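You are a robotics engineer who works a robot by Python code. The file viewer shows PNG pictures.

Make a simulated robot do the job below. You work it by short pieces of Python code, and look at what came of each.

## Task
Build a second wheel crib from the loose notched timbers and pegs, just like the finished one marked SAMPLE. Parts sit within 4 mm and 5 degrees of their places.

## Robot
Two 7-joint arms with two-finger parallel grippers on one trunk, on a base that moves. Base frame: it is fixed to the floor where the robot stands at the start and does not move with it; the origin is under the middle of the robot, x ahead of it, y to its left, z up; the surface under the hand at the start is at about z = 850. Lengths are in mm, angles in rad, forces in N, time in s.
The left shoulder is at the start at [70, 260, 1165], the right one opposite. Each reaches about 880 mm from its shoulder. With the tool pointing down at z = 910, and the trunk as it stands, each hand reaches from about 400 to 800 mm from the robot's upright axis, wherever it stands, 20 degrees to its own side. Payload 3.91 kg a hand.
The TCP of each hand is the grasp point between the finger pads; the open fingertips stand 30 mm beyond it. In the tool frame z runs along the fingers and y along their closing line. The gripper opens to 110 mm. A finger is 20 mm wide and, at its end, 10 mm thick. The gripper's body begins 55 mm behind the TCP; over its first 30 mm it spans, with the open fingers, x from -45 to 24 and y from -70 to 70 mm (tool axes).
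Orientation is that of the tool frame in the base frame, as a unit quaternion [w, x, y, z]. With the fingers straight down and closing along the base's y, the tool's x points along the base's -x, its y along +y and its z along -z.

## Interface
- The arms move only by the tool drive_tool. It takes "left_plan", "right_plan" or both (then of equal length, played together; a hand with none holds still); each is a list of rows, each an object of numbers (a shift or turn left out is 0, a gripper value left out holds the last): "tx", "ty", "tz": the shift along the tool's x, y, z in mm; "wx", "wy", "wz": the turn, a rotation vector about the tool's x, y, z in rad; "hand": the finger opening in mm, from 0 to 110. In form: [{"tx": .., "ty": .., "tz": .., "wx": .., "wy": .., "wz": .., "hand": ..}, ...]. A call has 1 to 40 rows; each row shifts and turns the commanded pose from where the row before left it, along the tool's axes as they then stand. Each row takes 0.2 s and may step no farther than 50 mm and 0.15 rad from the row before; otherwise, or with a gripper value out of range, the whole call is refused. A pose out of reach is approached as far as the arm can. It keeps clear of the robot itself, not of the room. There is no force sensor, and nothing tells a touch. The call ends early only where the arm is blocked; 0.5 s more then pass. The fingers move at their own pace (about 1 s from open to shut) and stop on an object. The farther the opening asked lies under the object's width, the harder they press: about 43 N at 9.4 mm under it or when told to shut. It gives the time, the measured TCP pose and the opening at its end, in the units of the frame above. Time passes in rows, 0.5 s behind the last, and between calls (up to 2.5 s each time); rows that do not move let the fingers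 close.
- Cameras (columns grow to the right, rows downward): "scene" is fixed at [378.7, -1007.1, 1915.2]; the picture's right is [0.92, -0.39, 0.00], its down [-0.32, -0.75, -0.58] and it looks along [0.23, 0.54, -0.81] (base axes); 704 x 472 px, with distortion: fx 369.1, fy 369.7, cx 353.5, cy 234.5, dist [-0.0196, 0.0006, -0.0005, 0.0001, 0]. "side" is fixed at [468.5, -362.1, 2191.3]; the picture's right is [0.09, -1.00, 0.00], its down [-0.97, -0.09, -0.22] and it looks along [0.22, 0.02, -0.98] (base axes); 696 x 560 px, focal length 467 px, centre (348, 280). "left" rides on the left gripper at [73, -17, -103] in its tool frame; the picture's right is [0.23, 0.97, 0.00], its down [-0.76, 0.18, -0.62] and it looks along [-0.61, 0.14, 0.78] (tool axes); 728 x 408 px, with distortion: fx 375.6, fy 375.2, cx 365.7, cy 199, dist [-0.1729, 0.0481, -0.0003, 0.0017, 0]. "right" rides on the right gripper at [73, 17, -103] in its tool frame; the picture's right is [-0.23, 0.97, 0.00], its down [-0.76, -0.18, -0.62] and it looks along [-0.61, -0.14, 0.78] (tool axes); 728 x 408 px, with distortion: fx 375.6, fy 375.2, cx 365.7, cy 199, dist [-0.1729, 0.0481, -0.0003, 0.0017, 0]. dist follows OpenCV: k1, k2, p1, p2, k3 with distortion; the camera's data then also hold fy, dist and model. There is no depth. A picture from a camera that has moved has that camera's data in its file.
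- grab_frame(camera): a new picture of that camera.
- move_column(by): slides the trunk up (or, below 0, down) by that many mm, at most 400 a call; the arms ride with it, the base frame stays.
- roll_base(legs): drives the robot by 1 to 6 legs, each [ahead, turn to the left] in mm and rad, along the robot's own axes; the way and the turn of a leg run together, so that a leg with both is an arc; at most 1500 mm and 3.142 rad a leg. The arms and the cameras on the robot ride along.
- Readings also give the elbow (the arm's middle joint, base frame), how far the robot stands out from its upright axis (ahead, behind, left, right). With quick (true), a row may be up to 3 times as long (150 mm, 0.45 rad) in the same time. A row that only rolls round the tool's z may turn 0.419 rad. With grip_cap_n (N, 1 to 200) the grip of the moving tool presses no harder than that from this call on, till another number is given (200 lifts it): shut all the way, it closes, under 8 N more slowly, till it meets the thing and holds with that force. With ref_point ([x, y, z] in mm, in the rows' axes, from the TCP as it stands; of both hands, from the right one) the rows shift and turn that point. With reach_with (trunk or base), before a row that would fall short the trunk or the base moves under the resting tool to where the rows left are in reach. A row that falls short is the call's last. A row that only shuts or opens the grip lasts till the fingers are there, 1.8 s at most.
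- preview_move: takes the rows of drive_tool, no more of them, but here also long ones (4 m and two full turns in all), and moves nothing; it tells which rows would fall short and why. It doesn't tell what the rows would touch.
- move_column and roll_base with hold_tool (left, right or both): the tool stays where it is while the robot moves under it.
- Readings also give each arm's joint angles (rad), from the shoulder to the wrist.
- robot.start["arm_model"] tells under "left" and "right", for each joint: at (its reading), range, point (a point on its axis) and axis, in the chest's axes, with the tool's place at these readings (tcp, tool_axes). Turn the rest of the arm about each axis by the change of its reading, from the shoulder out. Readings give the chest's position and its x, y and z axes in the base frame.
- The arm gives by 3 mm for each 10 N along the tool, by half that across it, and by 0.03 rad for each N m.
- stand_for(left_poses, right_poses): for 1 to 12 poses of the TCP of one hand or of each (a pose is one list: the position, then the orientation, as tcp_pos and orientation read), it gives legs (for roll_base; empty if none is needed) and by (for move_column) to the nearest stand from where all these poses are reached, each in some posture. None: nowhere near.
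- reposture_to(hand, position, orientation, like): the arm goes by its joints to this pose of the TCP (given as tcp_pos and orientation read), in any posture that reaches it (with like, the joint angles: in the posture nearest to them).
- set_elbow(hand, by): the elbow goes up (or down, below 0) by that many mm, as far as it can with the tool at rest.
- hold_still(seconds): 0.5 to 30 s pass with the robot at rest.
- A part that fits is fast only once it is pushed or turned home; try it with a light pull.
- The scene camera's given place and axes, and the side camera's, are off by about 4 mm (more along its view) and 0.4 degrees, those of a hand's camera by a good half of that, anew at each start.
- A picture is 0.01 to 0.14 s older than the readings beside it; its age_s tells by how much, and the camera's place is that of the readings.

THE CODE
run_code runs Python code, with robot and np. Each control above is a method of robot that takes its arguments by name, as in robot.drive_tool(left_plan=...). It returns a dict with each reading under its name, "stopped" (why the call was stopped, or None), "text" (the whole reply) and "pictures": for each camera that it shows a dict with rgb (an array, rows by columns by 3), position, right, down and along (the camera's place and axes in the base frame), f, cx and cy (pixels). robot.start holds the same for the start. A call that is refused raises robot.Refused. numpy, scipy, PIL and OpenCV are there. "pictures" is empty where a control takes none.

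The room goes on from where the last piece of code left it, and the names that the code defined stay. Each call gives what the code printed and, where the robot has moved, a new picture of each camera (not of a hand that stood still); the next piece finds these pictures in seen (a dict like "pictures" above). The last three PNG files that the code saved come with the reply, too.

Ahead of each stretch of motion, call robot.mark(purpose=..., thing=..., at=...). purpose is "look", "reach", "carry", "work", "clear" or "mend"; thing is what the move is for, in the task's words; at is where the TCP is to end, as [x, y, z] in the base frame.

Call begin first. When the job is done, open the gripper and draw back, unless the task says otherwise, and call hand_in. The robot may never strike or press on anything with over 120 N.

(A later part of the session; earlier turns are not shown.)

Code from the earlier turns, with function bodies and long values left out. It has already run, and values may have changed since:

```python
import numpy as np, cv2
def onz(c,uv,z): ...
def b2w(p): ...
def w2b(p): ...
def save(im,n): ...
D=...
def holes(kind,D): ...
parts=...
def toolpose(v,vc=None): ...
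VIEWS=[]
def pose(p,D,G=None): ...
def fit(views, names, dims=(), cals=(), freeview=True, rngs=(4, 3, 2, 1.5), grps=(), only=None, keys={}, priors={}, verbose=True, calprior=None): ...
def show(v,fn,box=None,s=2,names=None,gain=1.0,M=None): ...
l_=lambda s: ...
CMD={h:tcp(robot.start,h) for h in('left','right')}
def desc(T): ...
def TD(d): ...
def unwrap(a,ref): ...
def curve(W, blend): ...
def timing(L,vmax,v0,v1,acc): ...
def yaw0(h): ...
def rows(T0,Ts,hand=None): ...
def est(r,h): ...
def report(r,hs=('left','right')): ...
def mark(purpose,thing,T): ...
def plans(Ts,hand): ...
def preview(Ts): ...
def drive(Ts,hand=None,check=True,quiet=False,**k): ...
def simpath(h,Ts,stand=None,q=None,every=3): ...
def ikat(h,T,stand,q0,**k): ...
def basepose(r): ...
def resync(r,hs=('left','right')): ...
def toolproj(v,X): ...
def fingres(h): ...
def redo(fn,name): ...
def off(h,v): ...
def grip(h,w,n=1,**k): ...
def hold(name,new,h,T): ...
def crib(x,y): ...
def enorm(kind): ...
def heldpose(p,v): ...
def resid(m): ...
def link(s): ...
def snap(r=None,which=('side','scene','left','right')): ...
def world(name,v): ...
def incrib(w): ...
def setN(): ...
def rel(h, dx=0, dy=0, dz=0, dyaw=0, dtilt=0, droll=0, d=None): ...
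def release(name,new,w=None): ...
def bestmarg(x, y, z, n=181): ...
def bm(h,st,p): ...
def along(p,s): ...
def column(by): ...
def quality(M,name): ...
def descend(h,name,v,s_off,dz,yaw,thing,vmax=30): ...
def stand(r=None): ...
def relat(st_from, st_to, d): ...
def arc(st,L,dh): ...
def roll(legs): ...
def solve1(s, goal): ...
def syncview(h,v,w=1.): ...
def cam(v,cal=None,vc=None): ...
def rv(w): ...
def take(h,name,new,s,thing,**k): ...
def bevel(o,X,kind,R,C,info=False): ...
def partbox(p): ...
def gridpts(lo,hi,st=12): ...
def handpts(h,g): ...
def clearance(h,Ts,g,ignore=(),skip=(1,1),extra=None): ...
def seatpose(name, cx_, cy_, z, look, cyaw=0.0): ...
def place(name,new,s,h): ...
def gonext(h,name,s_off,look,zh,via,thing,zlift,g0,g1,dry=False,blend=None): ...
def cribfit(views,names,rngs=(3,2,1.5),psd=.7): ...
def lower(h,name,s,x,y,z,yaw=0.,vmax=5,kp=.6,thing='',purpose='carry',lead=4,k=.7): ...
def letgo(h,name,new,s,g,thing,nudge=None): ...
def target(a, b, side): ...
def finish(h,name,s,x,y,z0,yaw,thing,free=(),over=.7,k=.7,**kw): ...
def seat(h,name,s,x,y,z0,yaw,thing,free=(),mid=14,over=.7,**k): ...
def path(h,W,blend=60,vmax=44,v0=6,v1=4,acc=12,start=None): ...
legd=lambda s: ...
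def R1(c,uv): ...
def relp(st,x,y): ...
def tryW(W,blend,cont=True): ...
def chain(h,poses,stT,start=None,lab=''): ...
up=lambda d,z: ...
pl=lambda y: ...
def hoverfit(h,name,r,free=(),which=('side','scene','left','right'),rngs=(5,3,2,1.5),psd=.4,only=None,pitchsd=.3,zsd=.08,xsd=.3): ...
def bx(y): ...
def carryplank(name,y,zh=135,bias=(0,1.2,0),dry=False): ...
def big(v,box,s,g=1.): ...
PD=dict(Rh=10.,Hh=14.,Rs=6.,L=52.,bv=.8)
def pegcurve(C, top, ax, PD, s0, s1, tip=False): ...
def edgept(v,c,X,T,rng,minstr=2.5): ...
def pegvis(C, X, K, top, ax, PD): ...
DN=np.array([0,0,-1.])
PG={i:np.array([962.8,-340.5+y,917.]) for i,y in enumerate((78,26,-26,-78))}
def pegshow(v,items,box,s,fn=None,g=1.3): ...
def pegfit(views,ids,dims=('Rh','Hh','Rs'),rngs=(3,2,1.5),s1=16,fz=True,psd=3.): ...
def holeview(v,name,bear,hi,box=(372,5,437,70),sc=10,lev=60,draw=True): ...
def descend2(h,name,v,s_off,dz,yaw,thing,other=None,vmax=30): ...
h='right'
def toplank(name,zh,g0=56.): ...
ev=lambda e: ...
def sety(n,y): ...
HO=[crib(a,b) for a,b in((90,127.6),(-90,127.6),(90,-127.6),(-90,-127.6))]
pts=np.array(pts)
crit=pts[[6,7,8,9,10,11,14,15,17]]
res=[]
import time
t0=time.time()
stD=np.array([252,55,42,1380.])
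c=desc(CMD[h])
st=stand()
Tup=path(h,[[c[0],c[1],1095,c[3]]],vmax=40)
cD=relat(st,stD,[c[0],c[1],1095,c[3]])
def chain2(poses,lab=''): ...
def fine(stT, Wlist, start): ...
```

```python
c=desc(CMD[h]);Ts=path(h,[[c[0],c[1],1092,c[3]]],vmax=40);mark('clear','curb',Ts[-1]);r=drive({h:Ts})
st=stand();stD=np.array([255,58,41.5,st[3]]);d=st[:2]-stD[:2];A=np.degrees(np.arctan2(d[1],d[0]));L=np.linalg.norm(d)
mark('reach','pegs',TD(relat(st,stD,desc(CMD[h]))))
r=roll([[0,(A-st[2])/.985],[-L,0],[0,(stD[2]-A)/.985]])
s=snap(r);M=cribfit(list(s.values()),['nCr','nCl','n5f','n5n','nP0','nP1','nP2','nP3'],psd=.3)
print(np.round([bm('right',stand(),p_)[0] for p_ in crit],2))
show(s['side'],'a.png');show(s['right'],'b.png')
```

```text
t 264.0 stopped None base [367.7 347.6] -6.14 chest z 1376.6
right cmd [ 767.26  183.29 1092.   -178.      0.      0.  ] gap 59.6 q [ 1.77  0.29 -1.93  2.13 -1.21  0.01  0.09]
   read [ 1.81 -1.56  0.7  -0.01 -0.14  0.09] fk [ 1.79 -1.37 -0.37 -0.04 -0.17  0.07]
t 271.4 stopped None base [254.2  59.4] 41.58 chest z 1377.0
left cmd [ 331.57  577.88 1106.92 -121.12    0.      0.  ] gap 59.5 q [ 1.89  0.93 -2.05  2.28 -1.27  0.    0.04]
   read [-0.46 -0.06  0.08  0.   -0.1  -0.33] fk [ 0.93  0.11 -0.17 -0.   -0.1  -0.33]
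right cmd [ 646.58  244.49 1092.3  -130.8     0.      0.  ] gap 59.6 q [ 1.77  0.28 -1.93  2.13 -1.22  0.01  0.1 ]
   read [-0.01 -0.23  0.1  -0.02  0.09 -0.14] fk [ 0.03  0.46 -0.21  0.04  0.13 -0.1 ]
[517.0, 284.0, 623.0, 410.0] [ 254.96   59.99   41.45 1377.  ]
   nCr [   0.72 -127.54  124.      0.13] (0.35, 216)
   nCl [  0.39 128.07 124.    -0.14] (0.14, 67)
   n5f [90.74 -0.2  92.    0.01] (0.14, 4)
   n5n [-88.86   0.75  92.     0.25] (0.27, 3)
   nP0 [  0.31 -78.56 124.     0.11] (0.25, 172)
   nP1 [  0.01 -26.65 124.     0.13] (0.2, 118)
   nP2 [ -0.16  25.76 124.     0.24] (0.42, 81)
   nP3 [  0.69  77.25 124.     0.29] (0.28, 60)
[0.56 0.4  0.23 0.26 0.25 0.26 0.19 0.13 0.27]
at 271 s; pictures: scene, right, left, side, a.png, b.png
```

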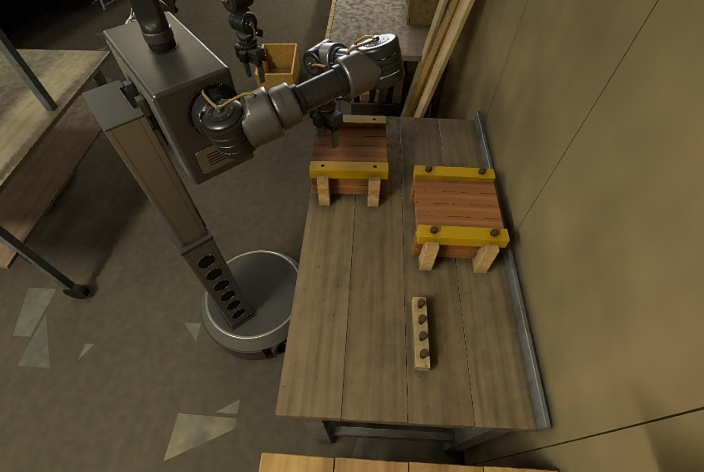

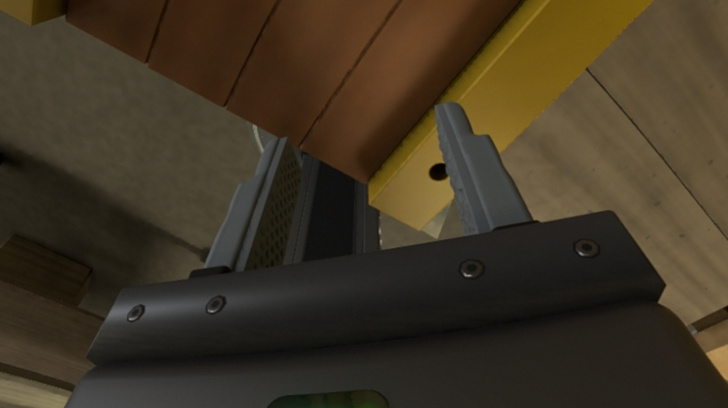

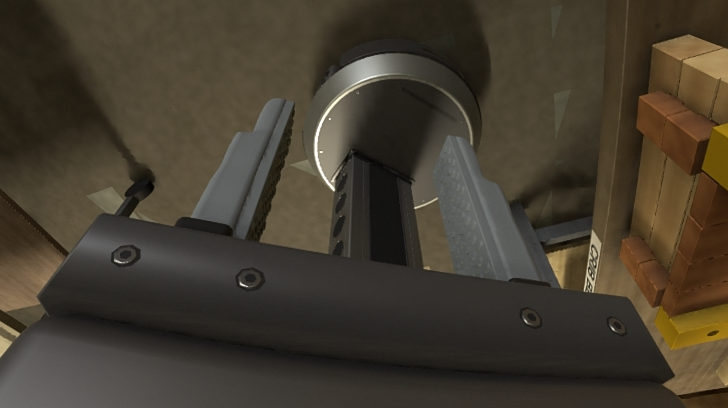

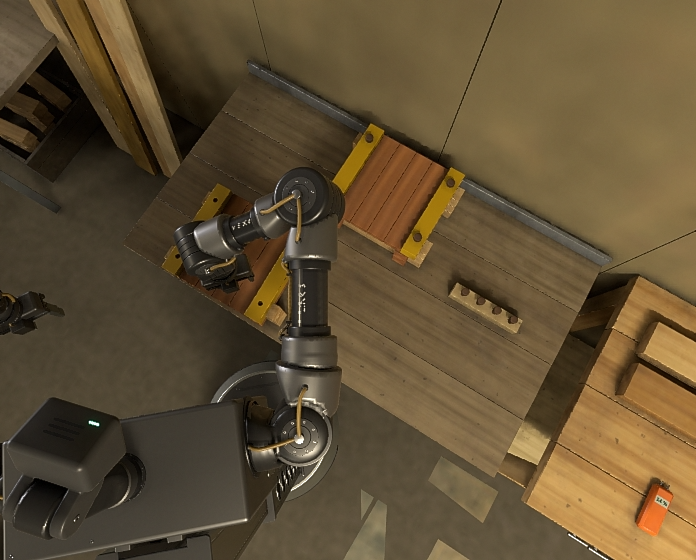

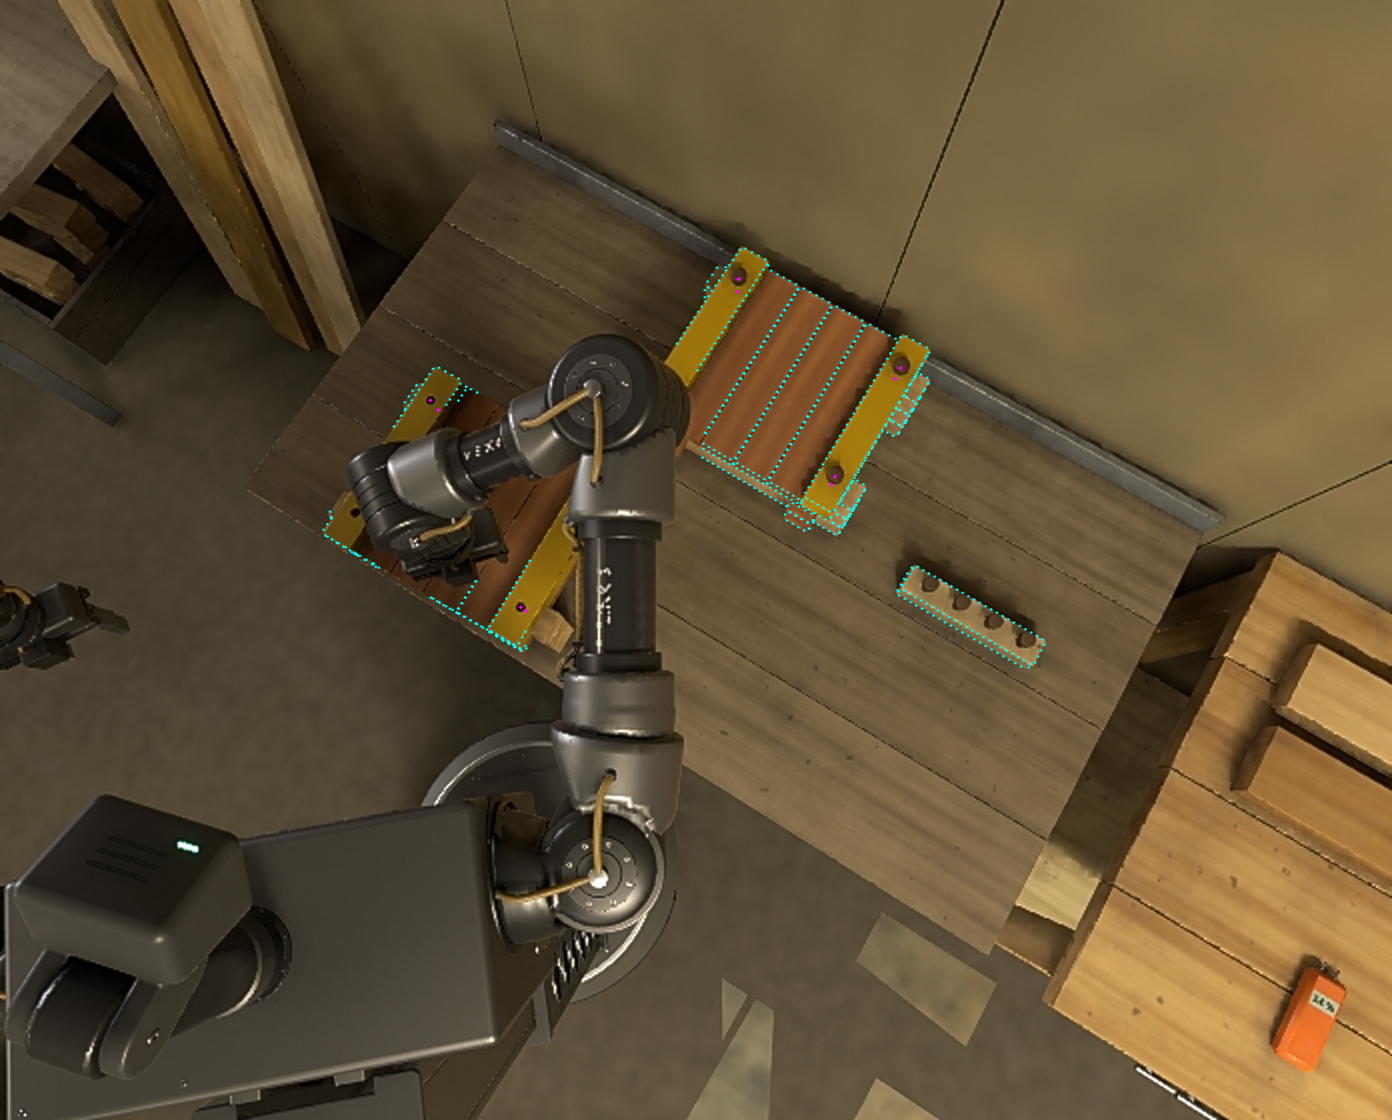

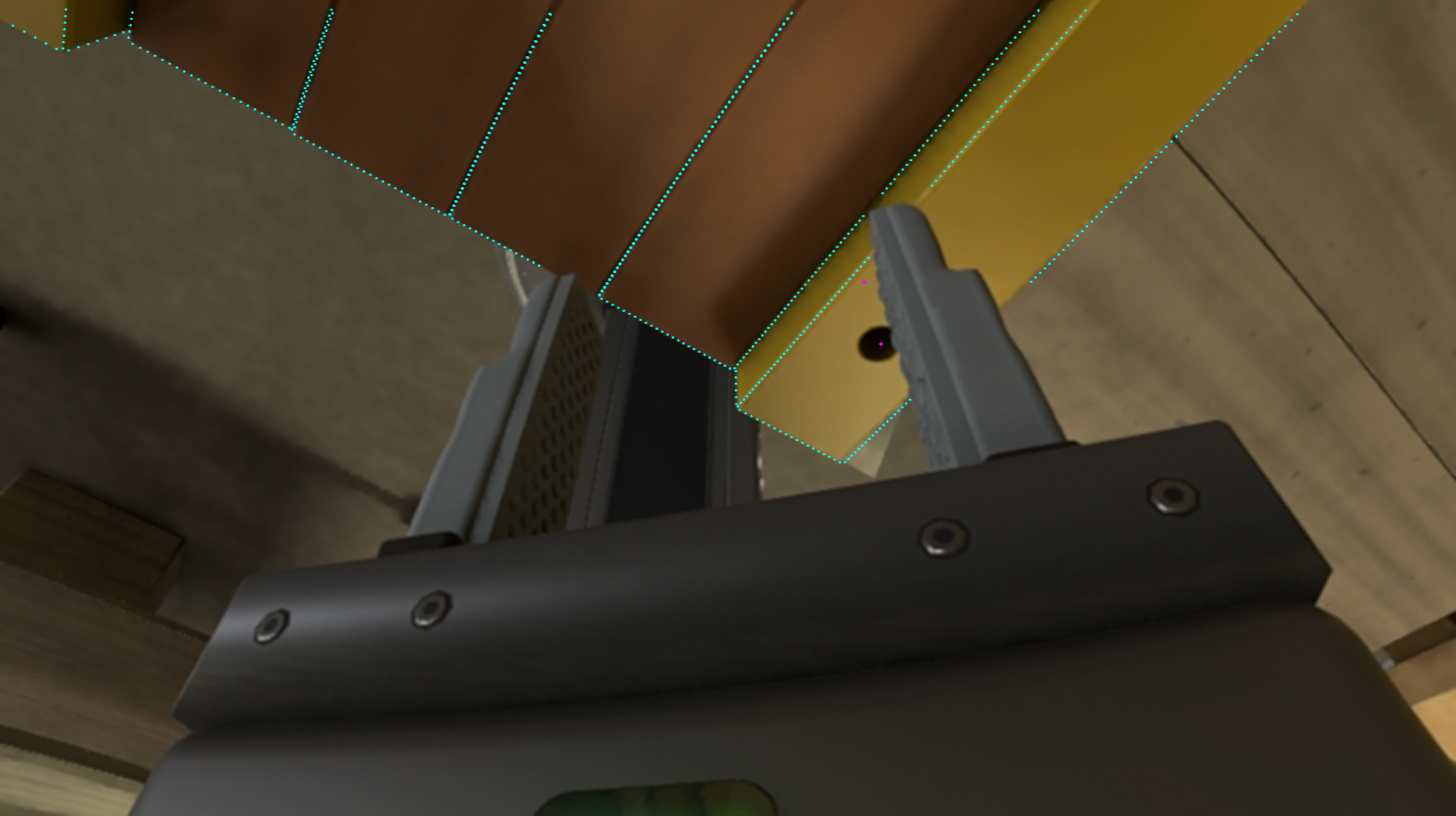

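```python
parts['n5n'].update(dx=.2,dy=.35,yaw=90.1);parts['n5f'].update(dx=.45,dy=-.1,yaw=89.95)
im=big(s['left'],(560,200,640,320),8,1.2);save(np.ascontiguousarray(np.rot90(im,1)),'a.png')
print(w2b(np.array(onz(cam(s['left']),np.array([594.,260]),830)).reshape(-1,3)[0]))
```

```text
[573.71 124.34 830.  ]
at 271 s; pictures: a.png
```

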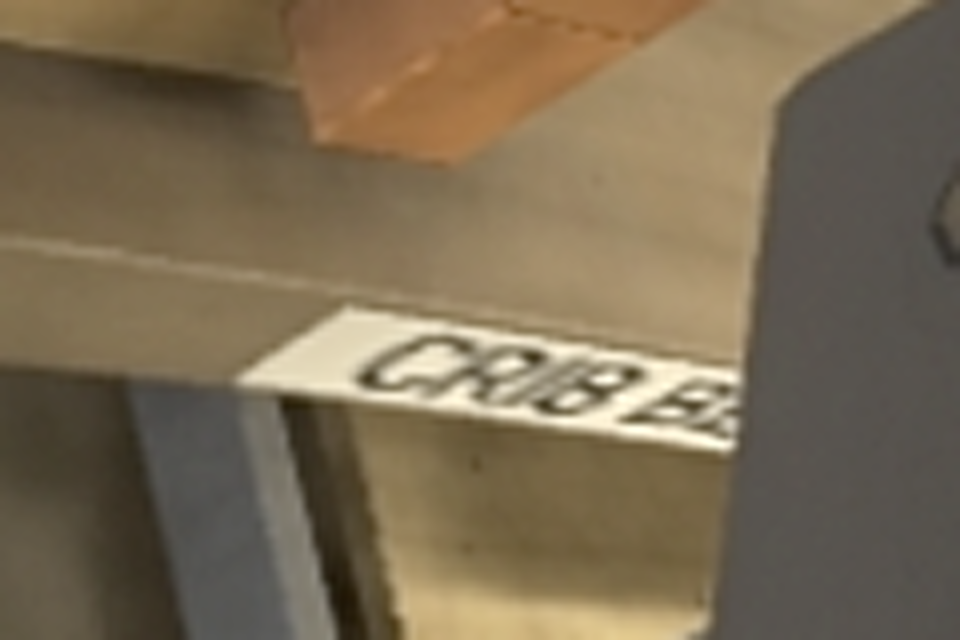

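```python
def topeg(i,zlift,first=False,yaw=200,g=38):
    c=desc(CMD[h]);p_=PG[i]
    W=([] if first else [[c[0],c[1],zlift,c[3]]])+[[800,40,1082,unwrap(yaw+8,c[3])],[890,-170,1025,yaw],[p_[0],p_[1],968,yaw]]
    Ts=path(h,W,blend=([] if first else [(20,60)])+[130,110],vmax=45);clearance(h,Ts,60)
    mark('reach','peg',Ts[-1]);r=drive({h:Ts},hand={h:{4:g}})
    s=snap(r,(h,'side','scene'));M=fit(list(s.values()),[],rngs=(5,3,2,1.5));print('off',off(h,s[h]));return s
s=topeg(0,0,first=True)
pegshow(s[h],[(b2w(p),DN,0,17) for p in PG.values()],(0,0,728,408),2,'a.png',g=1.1);show(s[h],'b.png')
```

```text
clear nCr:49 nCr:48 nCr:46 nCr:45 nCr:43 nCr:56 nCr:85 n5f:110 sCr:92 sCr:75 sCr:71 sCr:67 sCr:59 K:45 K:31 K:22 K:18
t 275.3 stopped None base [254.2  59.4] 41.58 chest z 1378.2
right cmd [ 963.11 -265.28  968.   -160.      0.      0.  ] gap 37.5 q [ 1.55  1.48 -2.16  1.33 -0.97  0.13 -1.31]
   read [3.04 0.52 0.9  0.5  0.23 0.01] fk [1.65 0.12 0.41 0.3  0.18 0.01]
v 352: 0.16(0.09) -0.79(0.12) -0.00(0.11) -1.15(0.50) 0.79(0.80) 0.04(0.36)
resid [(352, 'right', 307, 0.23), (353, 'side', 557, 0.28), (354, 'scene', 387, 0.28)]
off [ 2.47 -0.45  0.93  0.41  0.17 -0.03]
at 275 s; pictures: scene, right, side, a.png, b.png
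```

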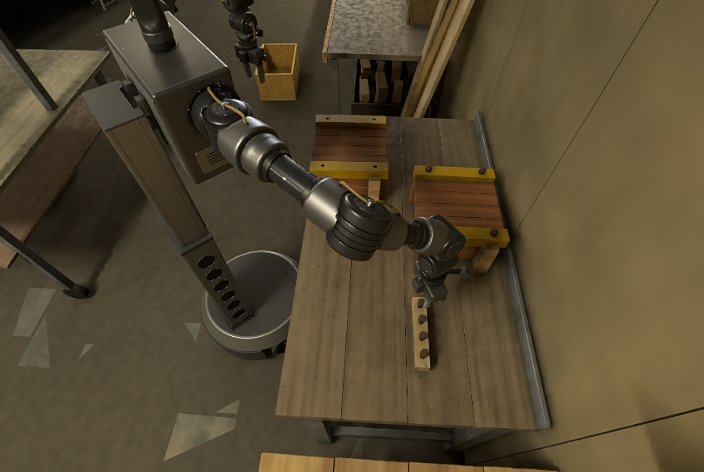

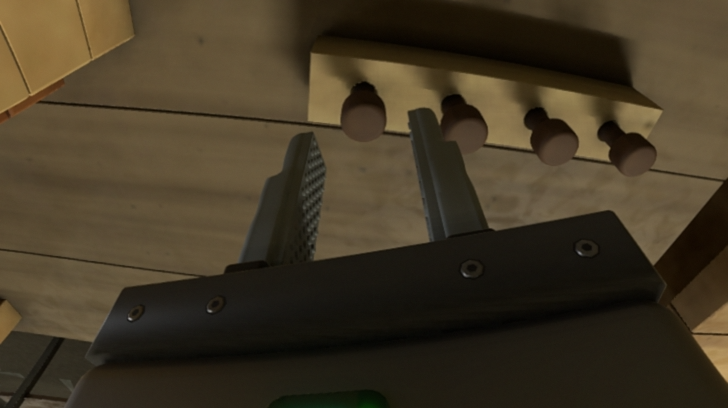

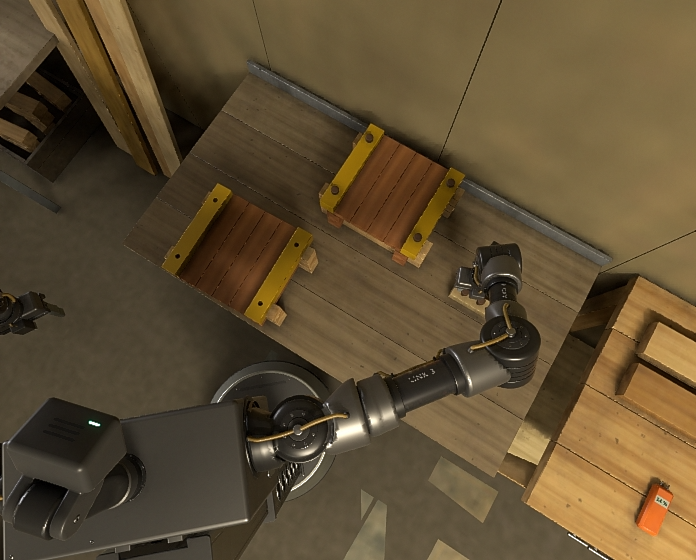

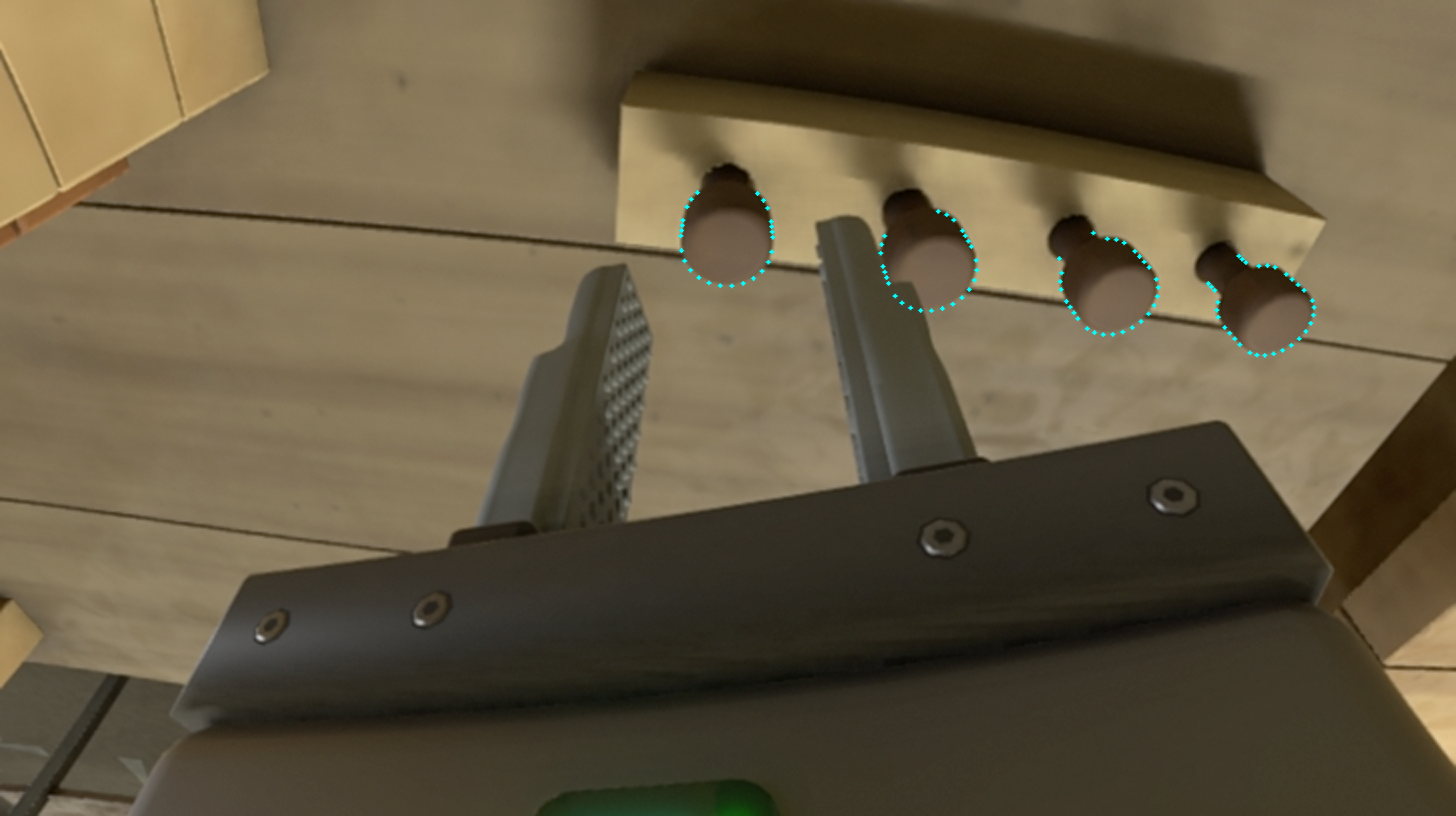

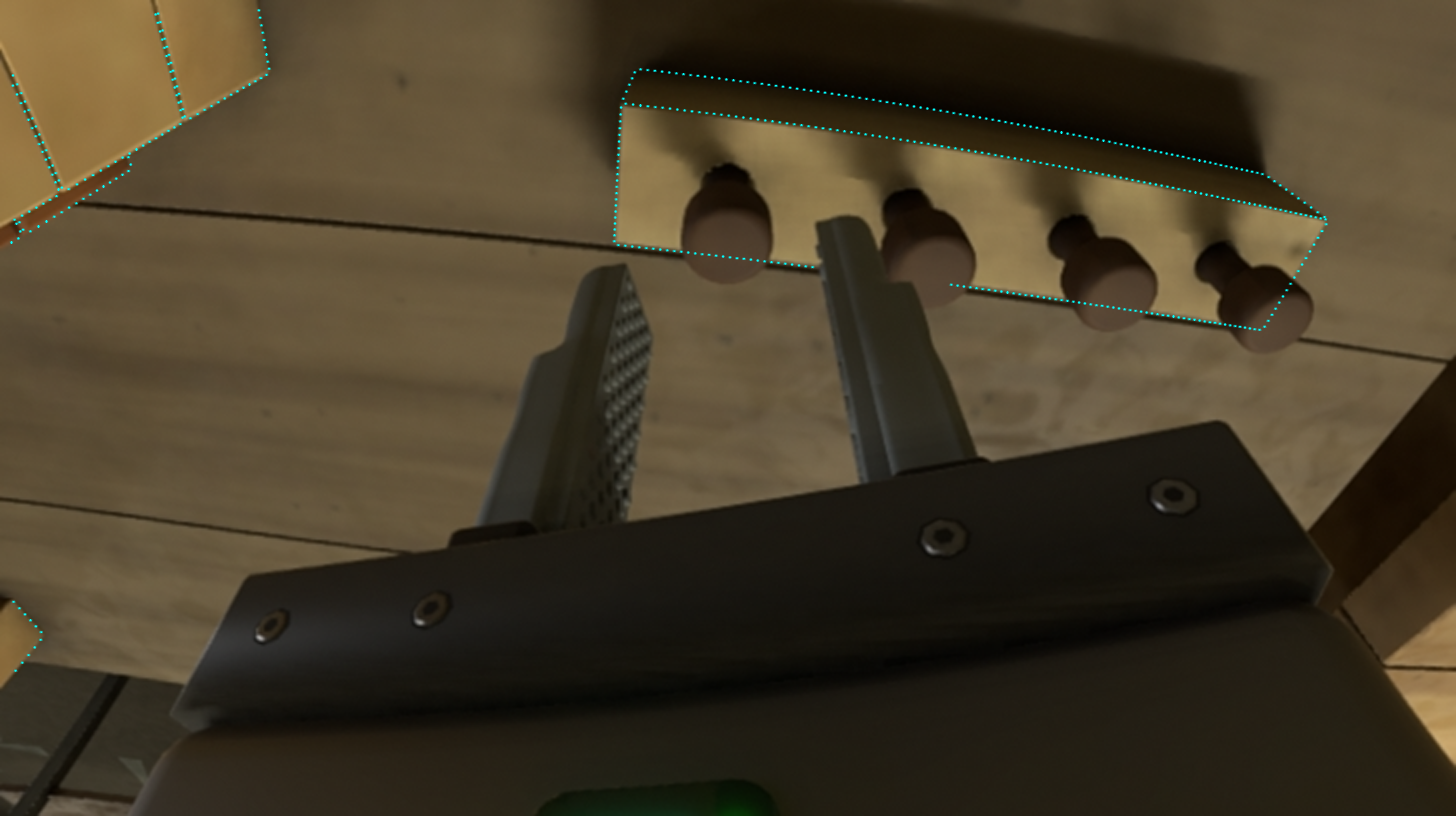

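```python
PD['bv']=2.
pegfit([VIEWS[i] for i in (234,238,254,279,280,299,300,352)],[0,1,2,3],dims=('Rh','Hh','Rs','bv'),rngs=(2,1.5,1.2))
pegshow(s[h],[(b2w(p),DN,0,17) for p in PG.values()],(320,60,680,190),4,'a.png',g=1.5);pegshow(VIEWS[280],[(b2w(p),DN,0,17) for p in PG.values()],(0,60,170,280),5,'b.png',g=1.5)
def intool(v,X): t,R=toolpose(v);return (X-t)@R
pegfit([s[h]],[0],dims=(),rngs=(1.5,1.2),fz=False);print(intool(s[h],b2w(PG[0])))
```

```text
{0: array([ 962.92, -265.06,  917.4 ]), 1: array([ 962.81, -314.98,  917.4 ]), 2: array([ 962.94, -365.34,  917.4 ]), 3: array([ 962.87, -415.51,  917.4 ])} {'Rh': np.float64(10.944253607107825), 'Hh': np.float64(13.635900657613133), 'Rs': np.float64(5.906474794190609), 'L': 52.0, 'bv': np.float64(1.0371608719471204)} res 0.27228273317368334 524
{0: array([ 963.41, -265.32,  917.39])} {'Rh': np.float64(10.944253607107825), 'Hh': np.float64(13.635900657613133), 'Rs': np.float64(5.906474794190609), 'L': 52.0, 'bv': np.float64(1.0371608719471204)} res 0.1280155347389343 28
[-2.04 -1.17 51.54]
at 275 s; pictures: a.png, b.png
```

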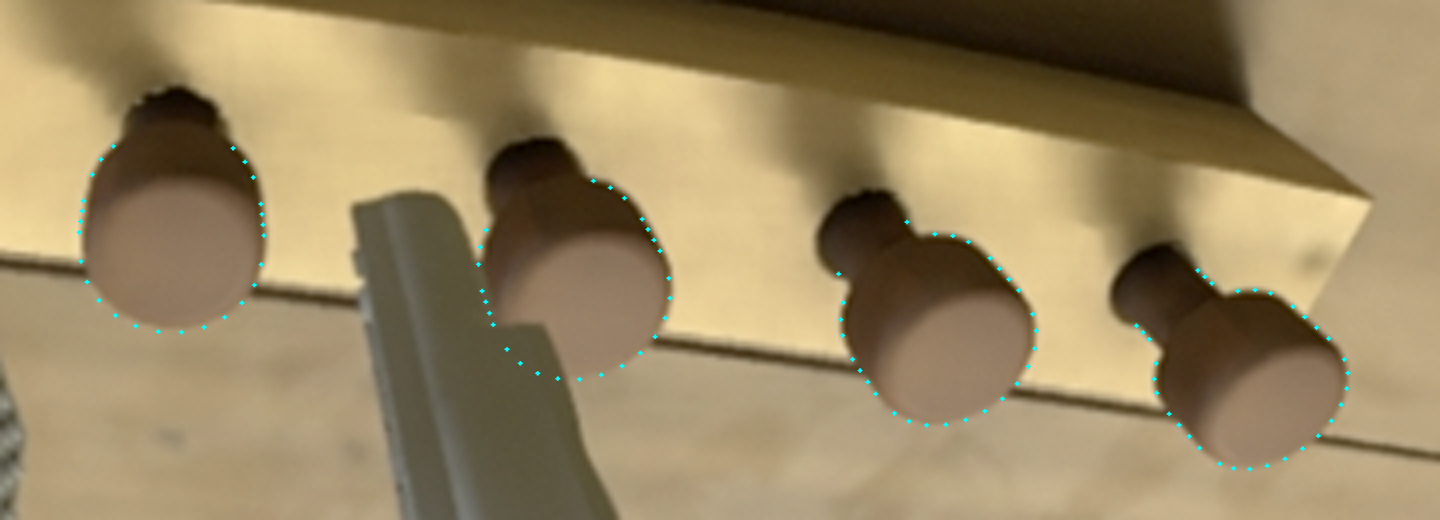

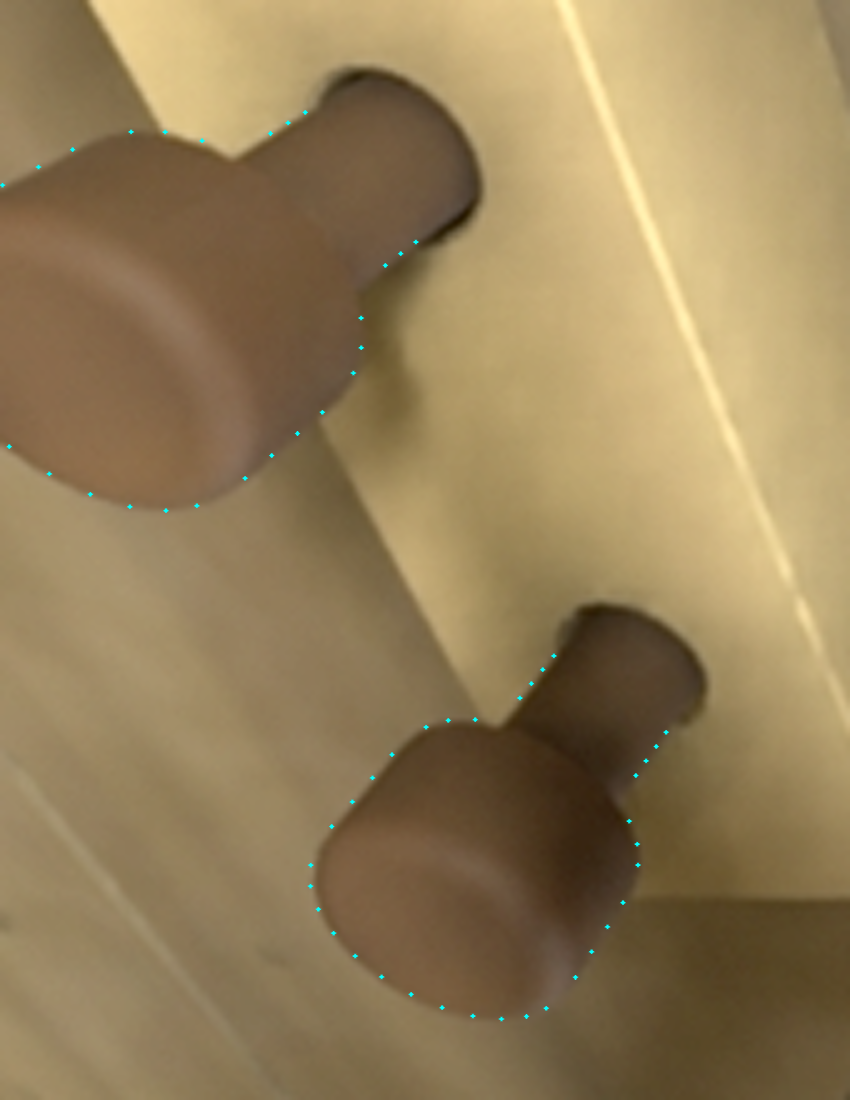

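```python
PD.update(Rh=10.95,Hh=13.8,Rs=5.95,bv=1.3)
def downpeg(i,s,ztop=18.,k=.8):
    v=s[h];pegfit([v],[i],dims=(),rngs=(2,1.5,1.2),fz=False);t,R=toolpose(v);o=off(h,v);c=desc(CMD[h]);e=PG[i]+[0,0,ztop]-w2b(t)
    tg=c+[e[0]*k,e[1]*k,e[2],0,-o[4]*.7,-o[5]*.7];mid=tg+[0,0,-e[2]*.6,0,0,0]
    Ts=path(h,[mid,tg],blend=10,vmax=14,acc=6,v0=6,v1=3);mark('reach','peg',Ts[-1]);r=drive({h:Ts})
    s=snap(r,(h,'side','scene'));M=fit(list(s.values()),[],rngs=(3,2,1.5),verbose=False);pegfit([s[h]],[i],dims=(),rngs=(3,2,1.2),fz=False)
    q=intool(s[h],b2w(PG[i]));print('peg in tool',q,'tool',desc(toolpose(s[h])));return s,q
s,q=downpeg(0,s)
pegshow(s[h],[(b2w(p),DN,0,17) for p in PG.values()],(250,40,480,220),5,'a.png',g=1.5);
```

```text
{0: array([ 963.35, -265.32,  917.39])} {'Rh': 10.95, 'Hh': 13.8, 'Rs': 5.95, 'L': 52.0, 'bv': 1.3} res 0.09629648684893763 28
t 276.4 stopped None base [254.2  59.4] 41.58 chest z 1378.2
right cmd [ 961.33 -264.95  934.46 -160.     -0.12    0.02] gap 37.5 q [ 1.43  1.42 -2.19  1.29 -0.83  0.17 -1.25]
   read [ 1.72 -0.99 -0.76 -0.19  0.24 -0.02] fk [ 0.42 -0.26 -0.61 -0.08  0.17 -0.06]
{0: array([ 963.24, -265.24,  917.39])} {'Rh': 10.95, 'Hh': 13.8, 'Rs': 5.95, 'L': 52.0, 'bv': 1.3} res 0.1896684345128174 29
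peg in tool [ 0.79 -0.57 17.26] tool [ 962.67 -266.02  934.66 -160.13    0.05   -0.11]
at 276 s; pictures: scene, right, side, a.png
```

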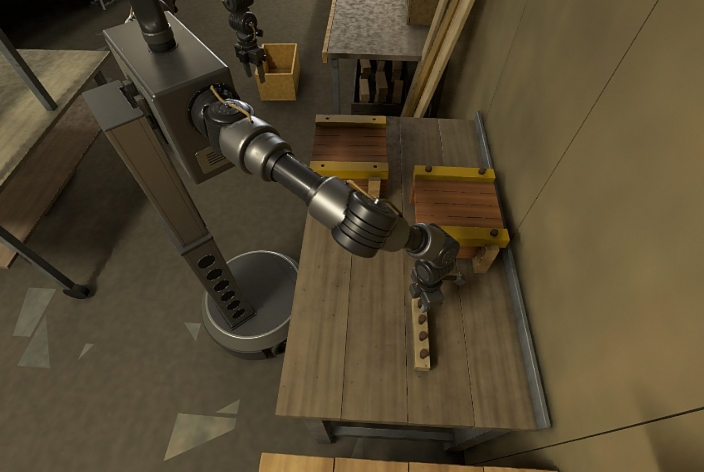

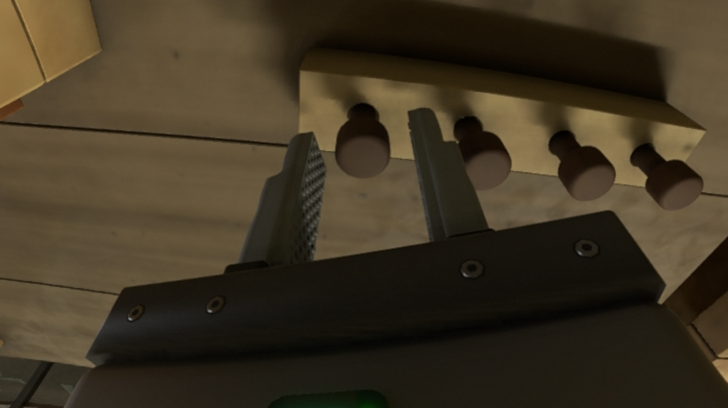

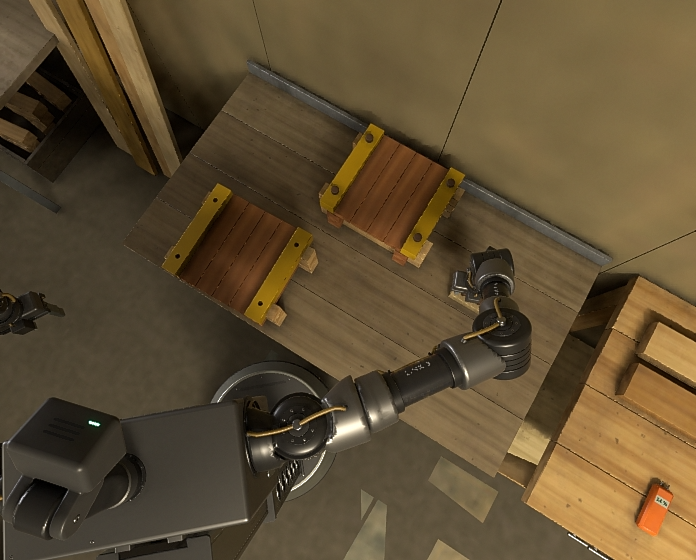

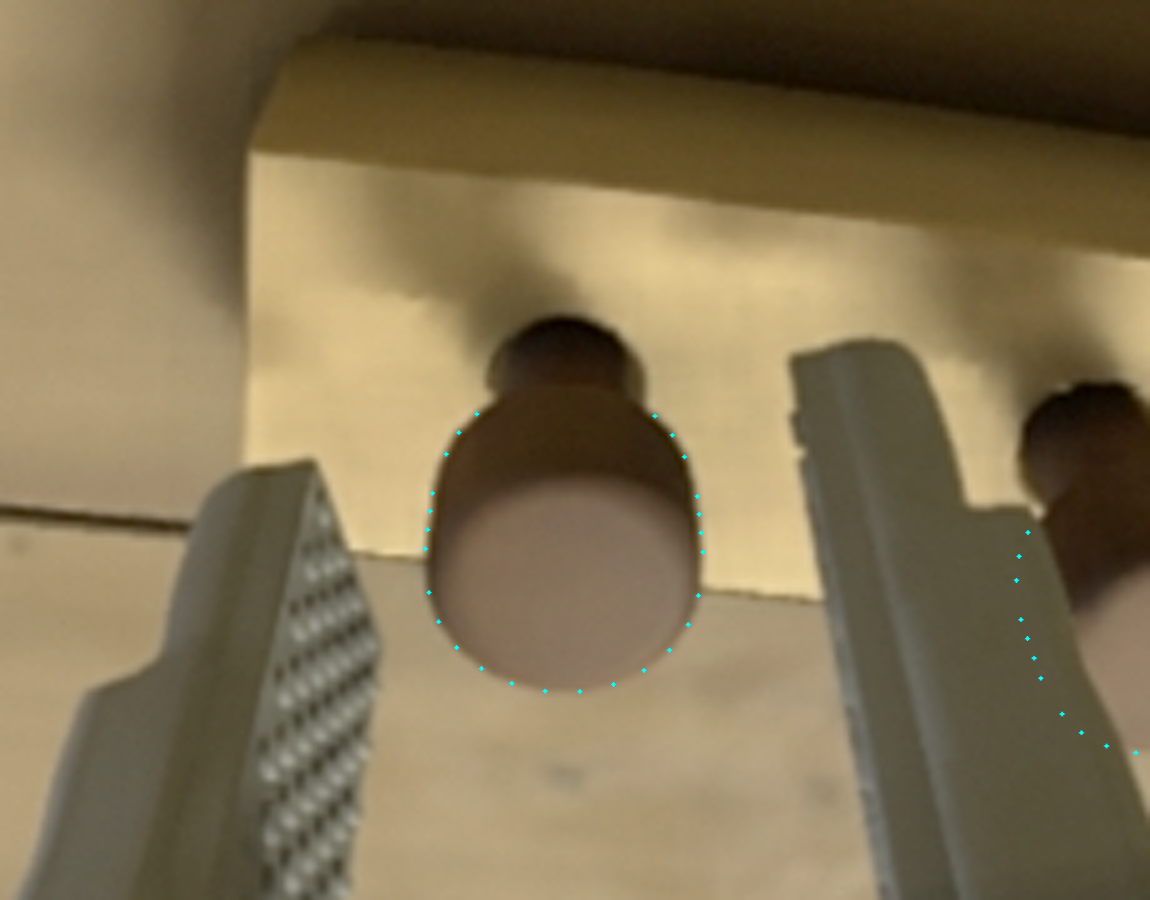

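```python
sOpen=s;mark('reach','peg',CMD[h]);r=grip(h,0)
s=snap(r,(h,'side','scene'));M=fit(list(s.values()),['K'],rngs=(3,2,1.5),priors={('K','x'):(parts['K']['x'],.2),('K','y'):(parts['K']['y'],.2)});sShut=s
print(desc(toolpose(s[h])))
pegshow(s[h],[(b2w(PG[0]),DN,0,17)],(250,40,480,220),5,'a.png',g=1.5);
```

```text
t 277.2 stopped None base [254.2  59.4] 41.58 chest z 1378.2
right cmd [ 961.33 -264.95  934.46 -160.     -0.12    0.02] gap 19.9 q [ 1.44  1.42 -2.19  1.29 -0.83  0.17 -1.26]
   read [ 0.97 -0.13  0.34 -0.19  0.24 -0.02] fk [ 0.66 -0.6   0.42 -0.11  0.23 -0.02]
p K: x=962.65(0.16) y=-340.62(0.15) yaw=89.73(0.10)
v 358: 0.73(0.12) -1.21(0.21) 0.57(0.13) -1.63(0.87) 0.60(1.08) 0.35(0.77)
resid [(358, 'right', 297, 0.34), (359, 'side', 549, 0.26), (360, 'scene', 399, 0.26)]
[ 962.57 -266.25  935.53 -160.19    0.13   -0.15]
at 277 s; pictures: scene, right, side, a.png
```

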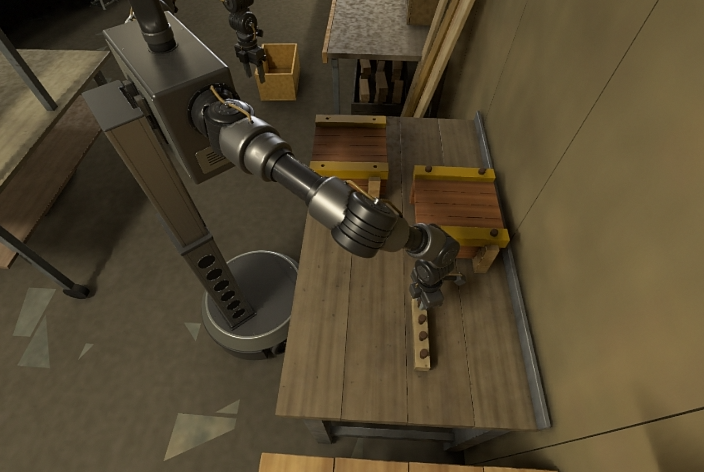

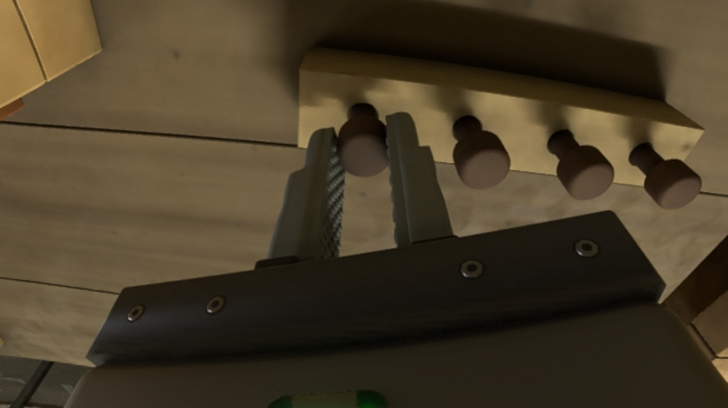

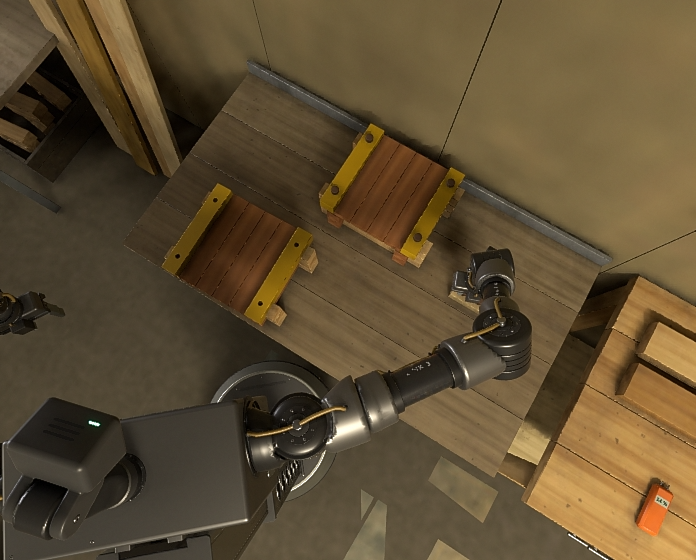

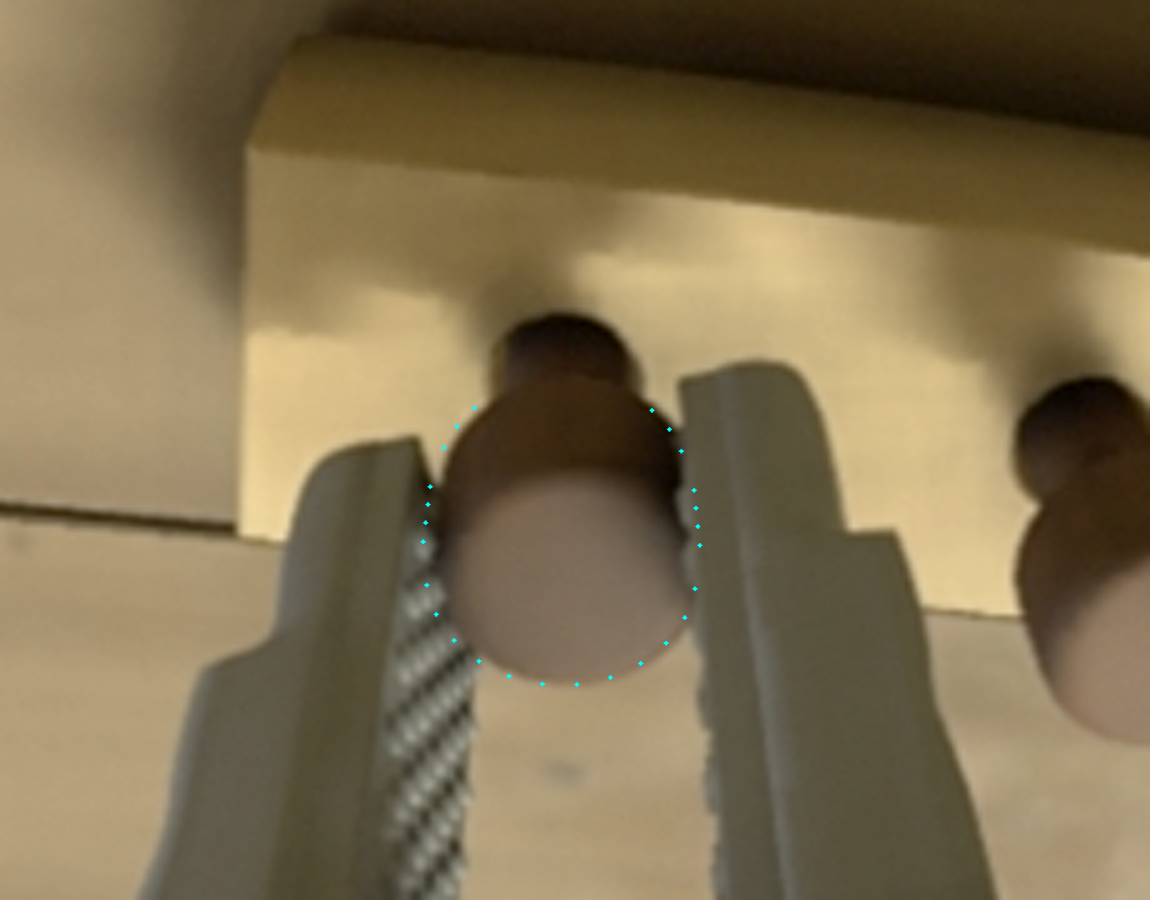

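```python
PEGX=gridpts((-6,-6,18),(6,6,87),6)
def holepos(curb,j): R,t=pose(parts[curb],D);Hw=holes('curb',D)@R.T+t;Hb=np.array([w2b(x) for x in Hw]);return Hb[Hb[:,0].argmax()] if j>0 else Hb[Hb[:,0].argmin()]
def carrypeg(curb,j,ztip=87.,yaw=200,zfly=1130,hov=8,dry=False,bias=(0,0),via=None):
    c=desc(CMD[h]);ho=holepos(curb,j);zh=ho[2]+hov+ztip;x,y=ho[0]+bias[0],ho[1]+bias[1]
    T1=[TD(c+[0,0,dz,0,0,0]) for dz in (5,14,27)]
    W=[[c[0],c[1],1003,c[3]],[895,-165,1032,c[3]]]+(via or [[822,50,zfly-8,c[3]]])+[[x,y,zfly+4,yaw],[x,y,zh,yaw]]
    Ts=T1+path(h,W,blend=[(22,50),100]+[110]*(len(W)-4)+[(70,14)],vmax=45,v0=16,start=T1[-1]);print(len(Ts))
    clearance(h,Ts,22,extra=PEGX,ignore=('K',));pr=preview({h:Ts})
    if dry or not pr['text'].startswith('every'): simpath(h,Ts);return
    mark('carry','peg',Ts[-1]);r=drive({h:Ts});s=snap(r,(h,'side','scene'));return s
carrypeg('nCl',1,dry=True)
```

```text
24
clear s5n:72 s5n:74 s5n:78 s5n:88 sCr:80 sCr:64 sCr:64 sCr:59 sCr:61 sCr:72 sCr:90 sP1:106 n5f:91 n5f:61 nCr:30 nCr:26 nCr:29 nP0:49 nP2:50 nP2:51 nCl:35 nCl:29 nCl:17 nCl:7
every row is in reach
0 [ 1.27  1.44 -1.95  1.29 -0.9   0.14 -1.3 ] 0.0 [ 961.33 -264.95  939.46 -160.  ]
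3 [ 1.13  1.51 -1.62  1.35 -1.09  0.08 -1.34] 0.0 [ 961.27 -264.87  982.37 -160.  ]
6 [ 1.13  1.54 -1.43  1.77 -1.28 -0.07 -0.98] 0.0 [ 907.17 -178.87 1029.15 -160.  ]
9 [ 1.62  1.36 -1.78  2.06 -1.42 -0.07 -0.51] 0.0 [ 861.41  -66.06 1073.42 -160.  ]
12 [ 1.88  1.01 -2.01  2.13 -1.34  0.04 -0.12] 0.0 [ 829.14   52.92 1112.6  -160.  ]
15 [ 1.89  0.65 -2.04  1.91 -1.23  0.15  0.03] 0.0 [ 816.38  180.94 1126.03 -160.  ]
18 [ 1.85  0.31 -2.05  1.5  -1.2   0.29 -0.02] 0.0 [ 810.83  310.45 1130.02 -160.  ]
21 [ 1.77 -0.08 -2.17  0.85 -1.22  0.55 -0.24] 0.0 [ 805.86  426.38 1129.13 -160.  ]
23 [ 1.72 -0.15 -2.23  0.71 -1.2   0.6  -0.28] 0.0 [ 805.28  439.81 1107.56 -160.  ]
at 277 s; pictures: scene, side
```

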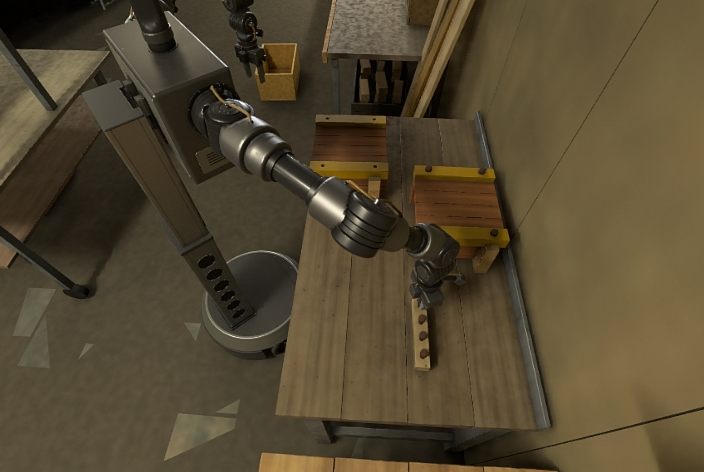

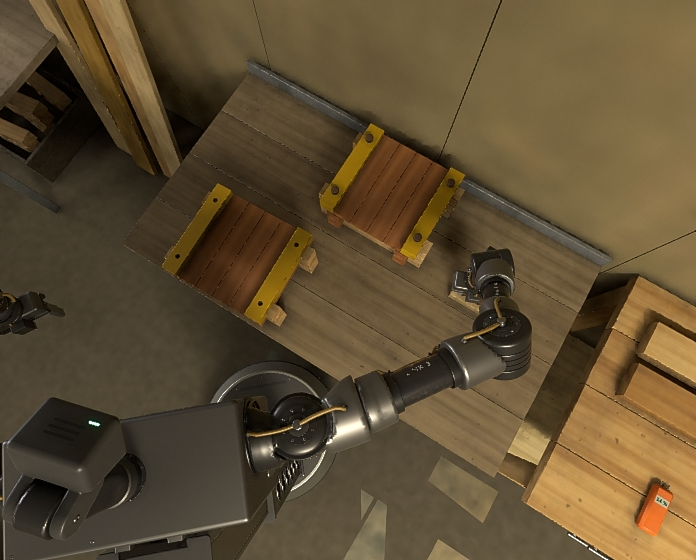

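```python
c=desc(CMD[h]);Ts=[TD(c+[0,0,dz,0,0,0]) for dz in (5,14,27,42,52,56)];mark('carry','peg',Ts[-1]);r=drive({h:Ts})
s=snap(r,(h,'side','scene'));M=fit(list(s.values()),['K'],rngs=(3,2,1.5));sOut=s
save(big(s[h],(290,50,440,200),7,1.5),'a.png');save(big(s['scene'],(395,260,465,380),9,1.2),'b.png')
```

```text
t 278.8 stopped None base [254.2  59.4] 41.58 chest z 1378.2
right cmd [ 961.33 -264.95  990.46 -160.     -0.12    0.02] gap 19.8 q [ 1.58  1.51 -2.08  1.36 -1.08  0.1  -1.32]
   read [ 1.55  0.04  0.94 -0.19  0.24 -0.02] fk [ 1.4   0.62  0.38 -0.19  0.24 -0.04]
p K: x=962.78(0.17) y=-341.05(0.20) yaw=89.84(0.08)
v 361: 0.96(0.10) -0.81(0.22) 0.12(0.18) -1.08(0.52) 0.01(0.89) 0.73(0.44)
resid [(361, 'right', 287, 0.16), (362, 'side', 557, 0.29), (363, 'scene', 391, 0.27)]
at 279 s; pictures: scene, right, side, a.png, b.png
```

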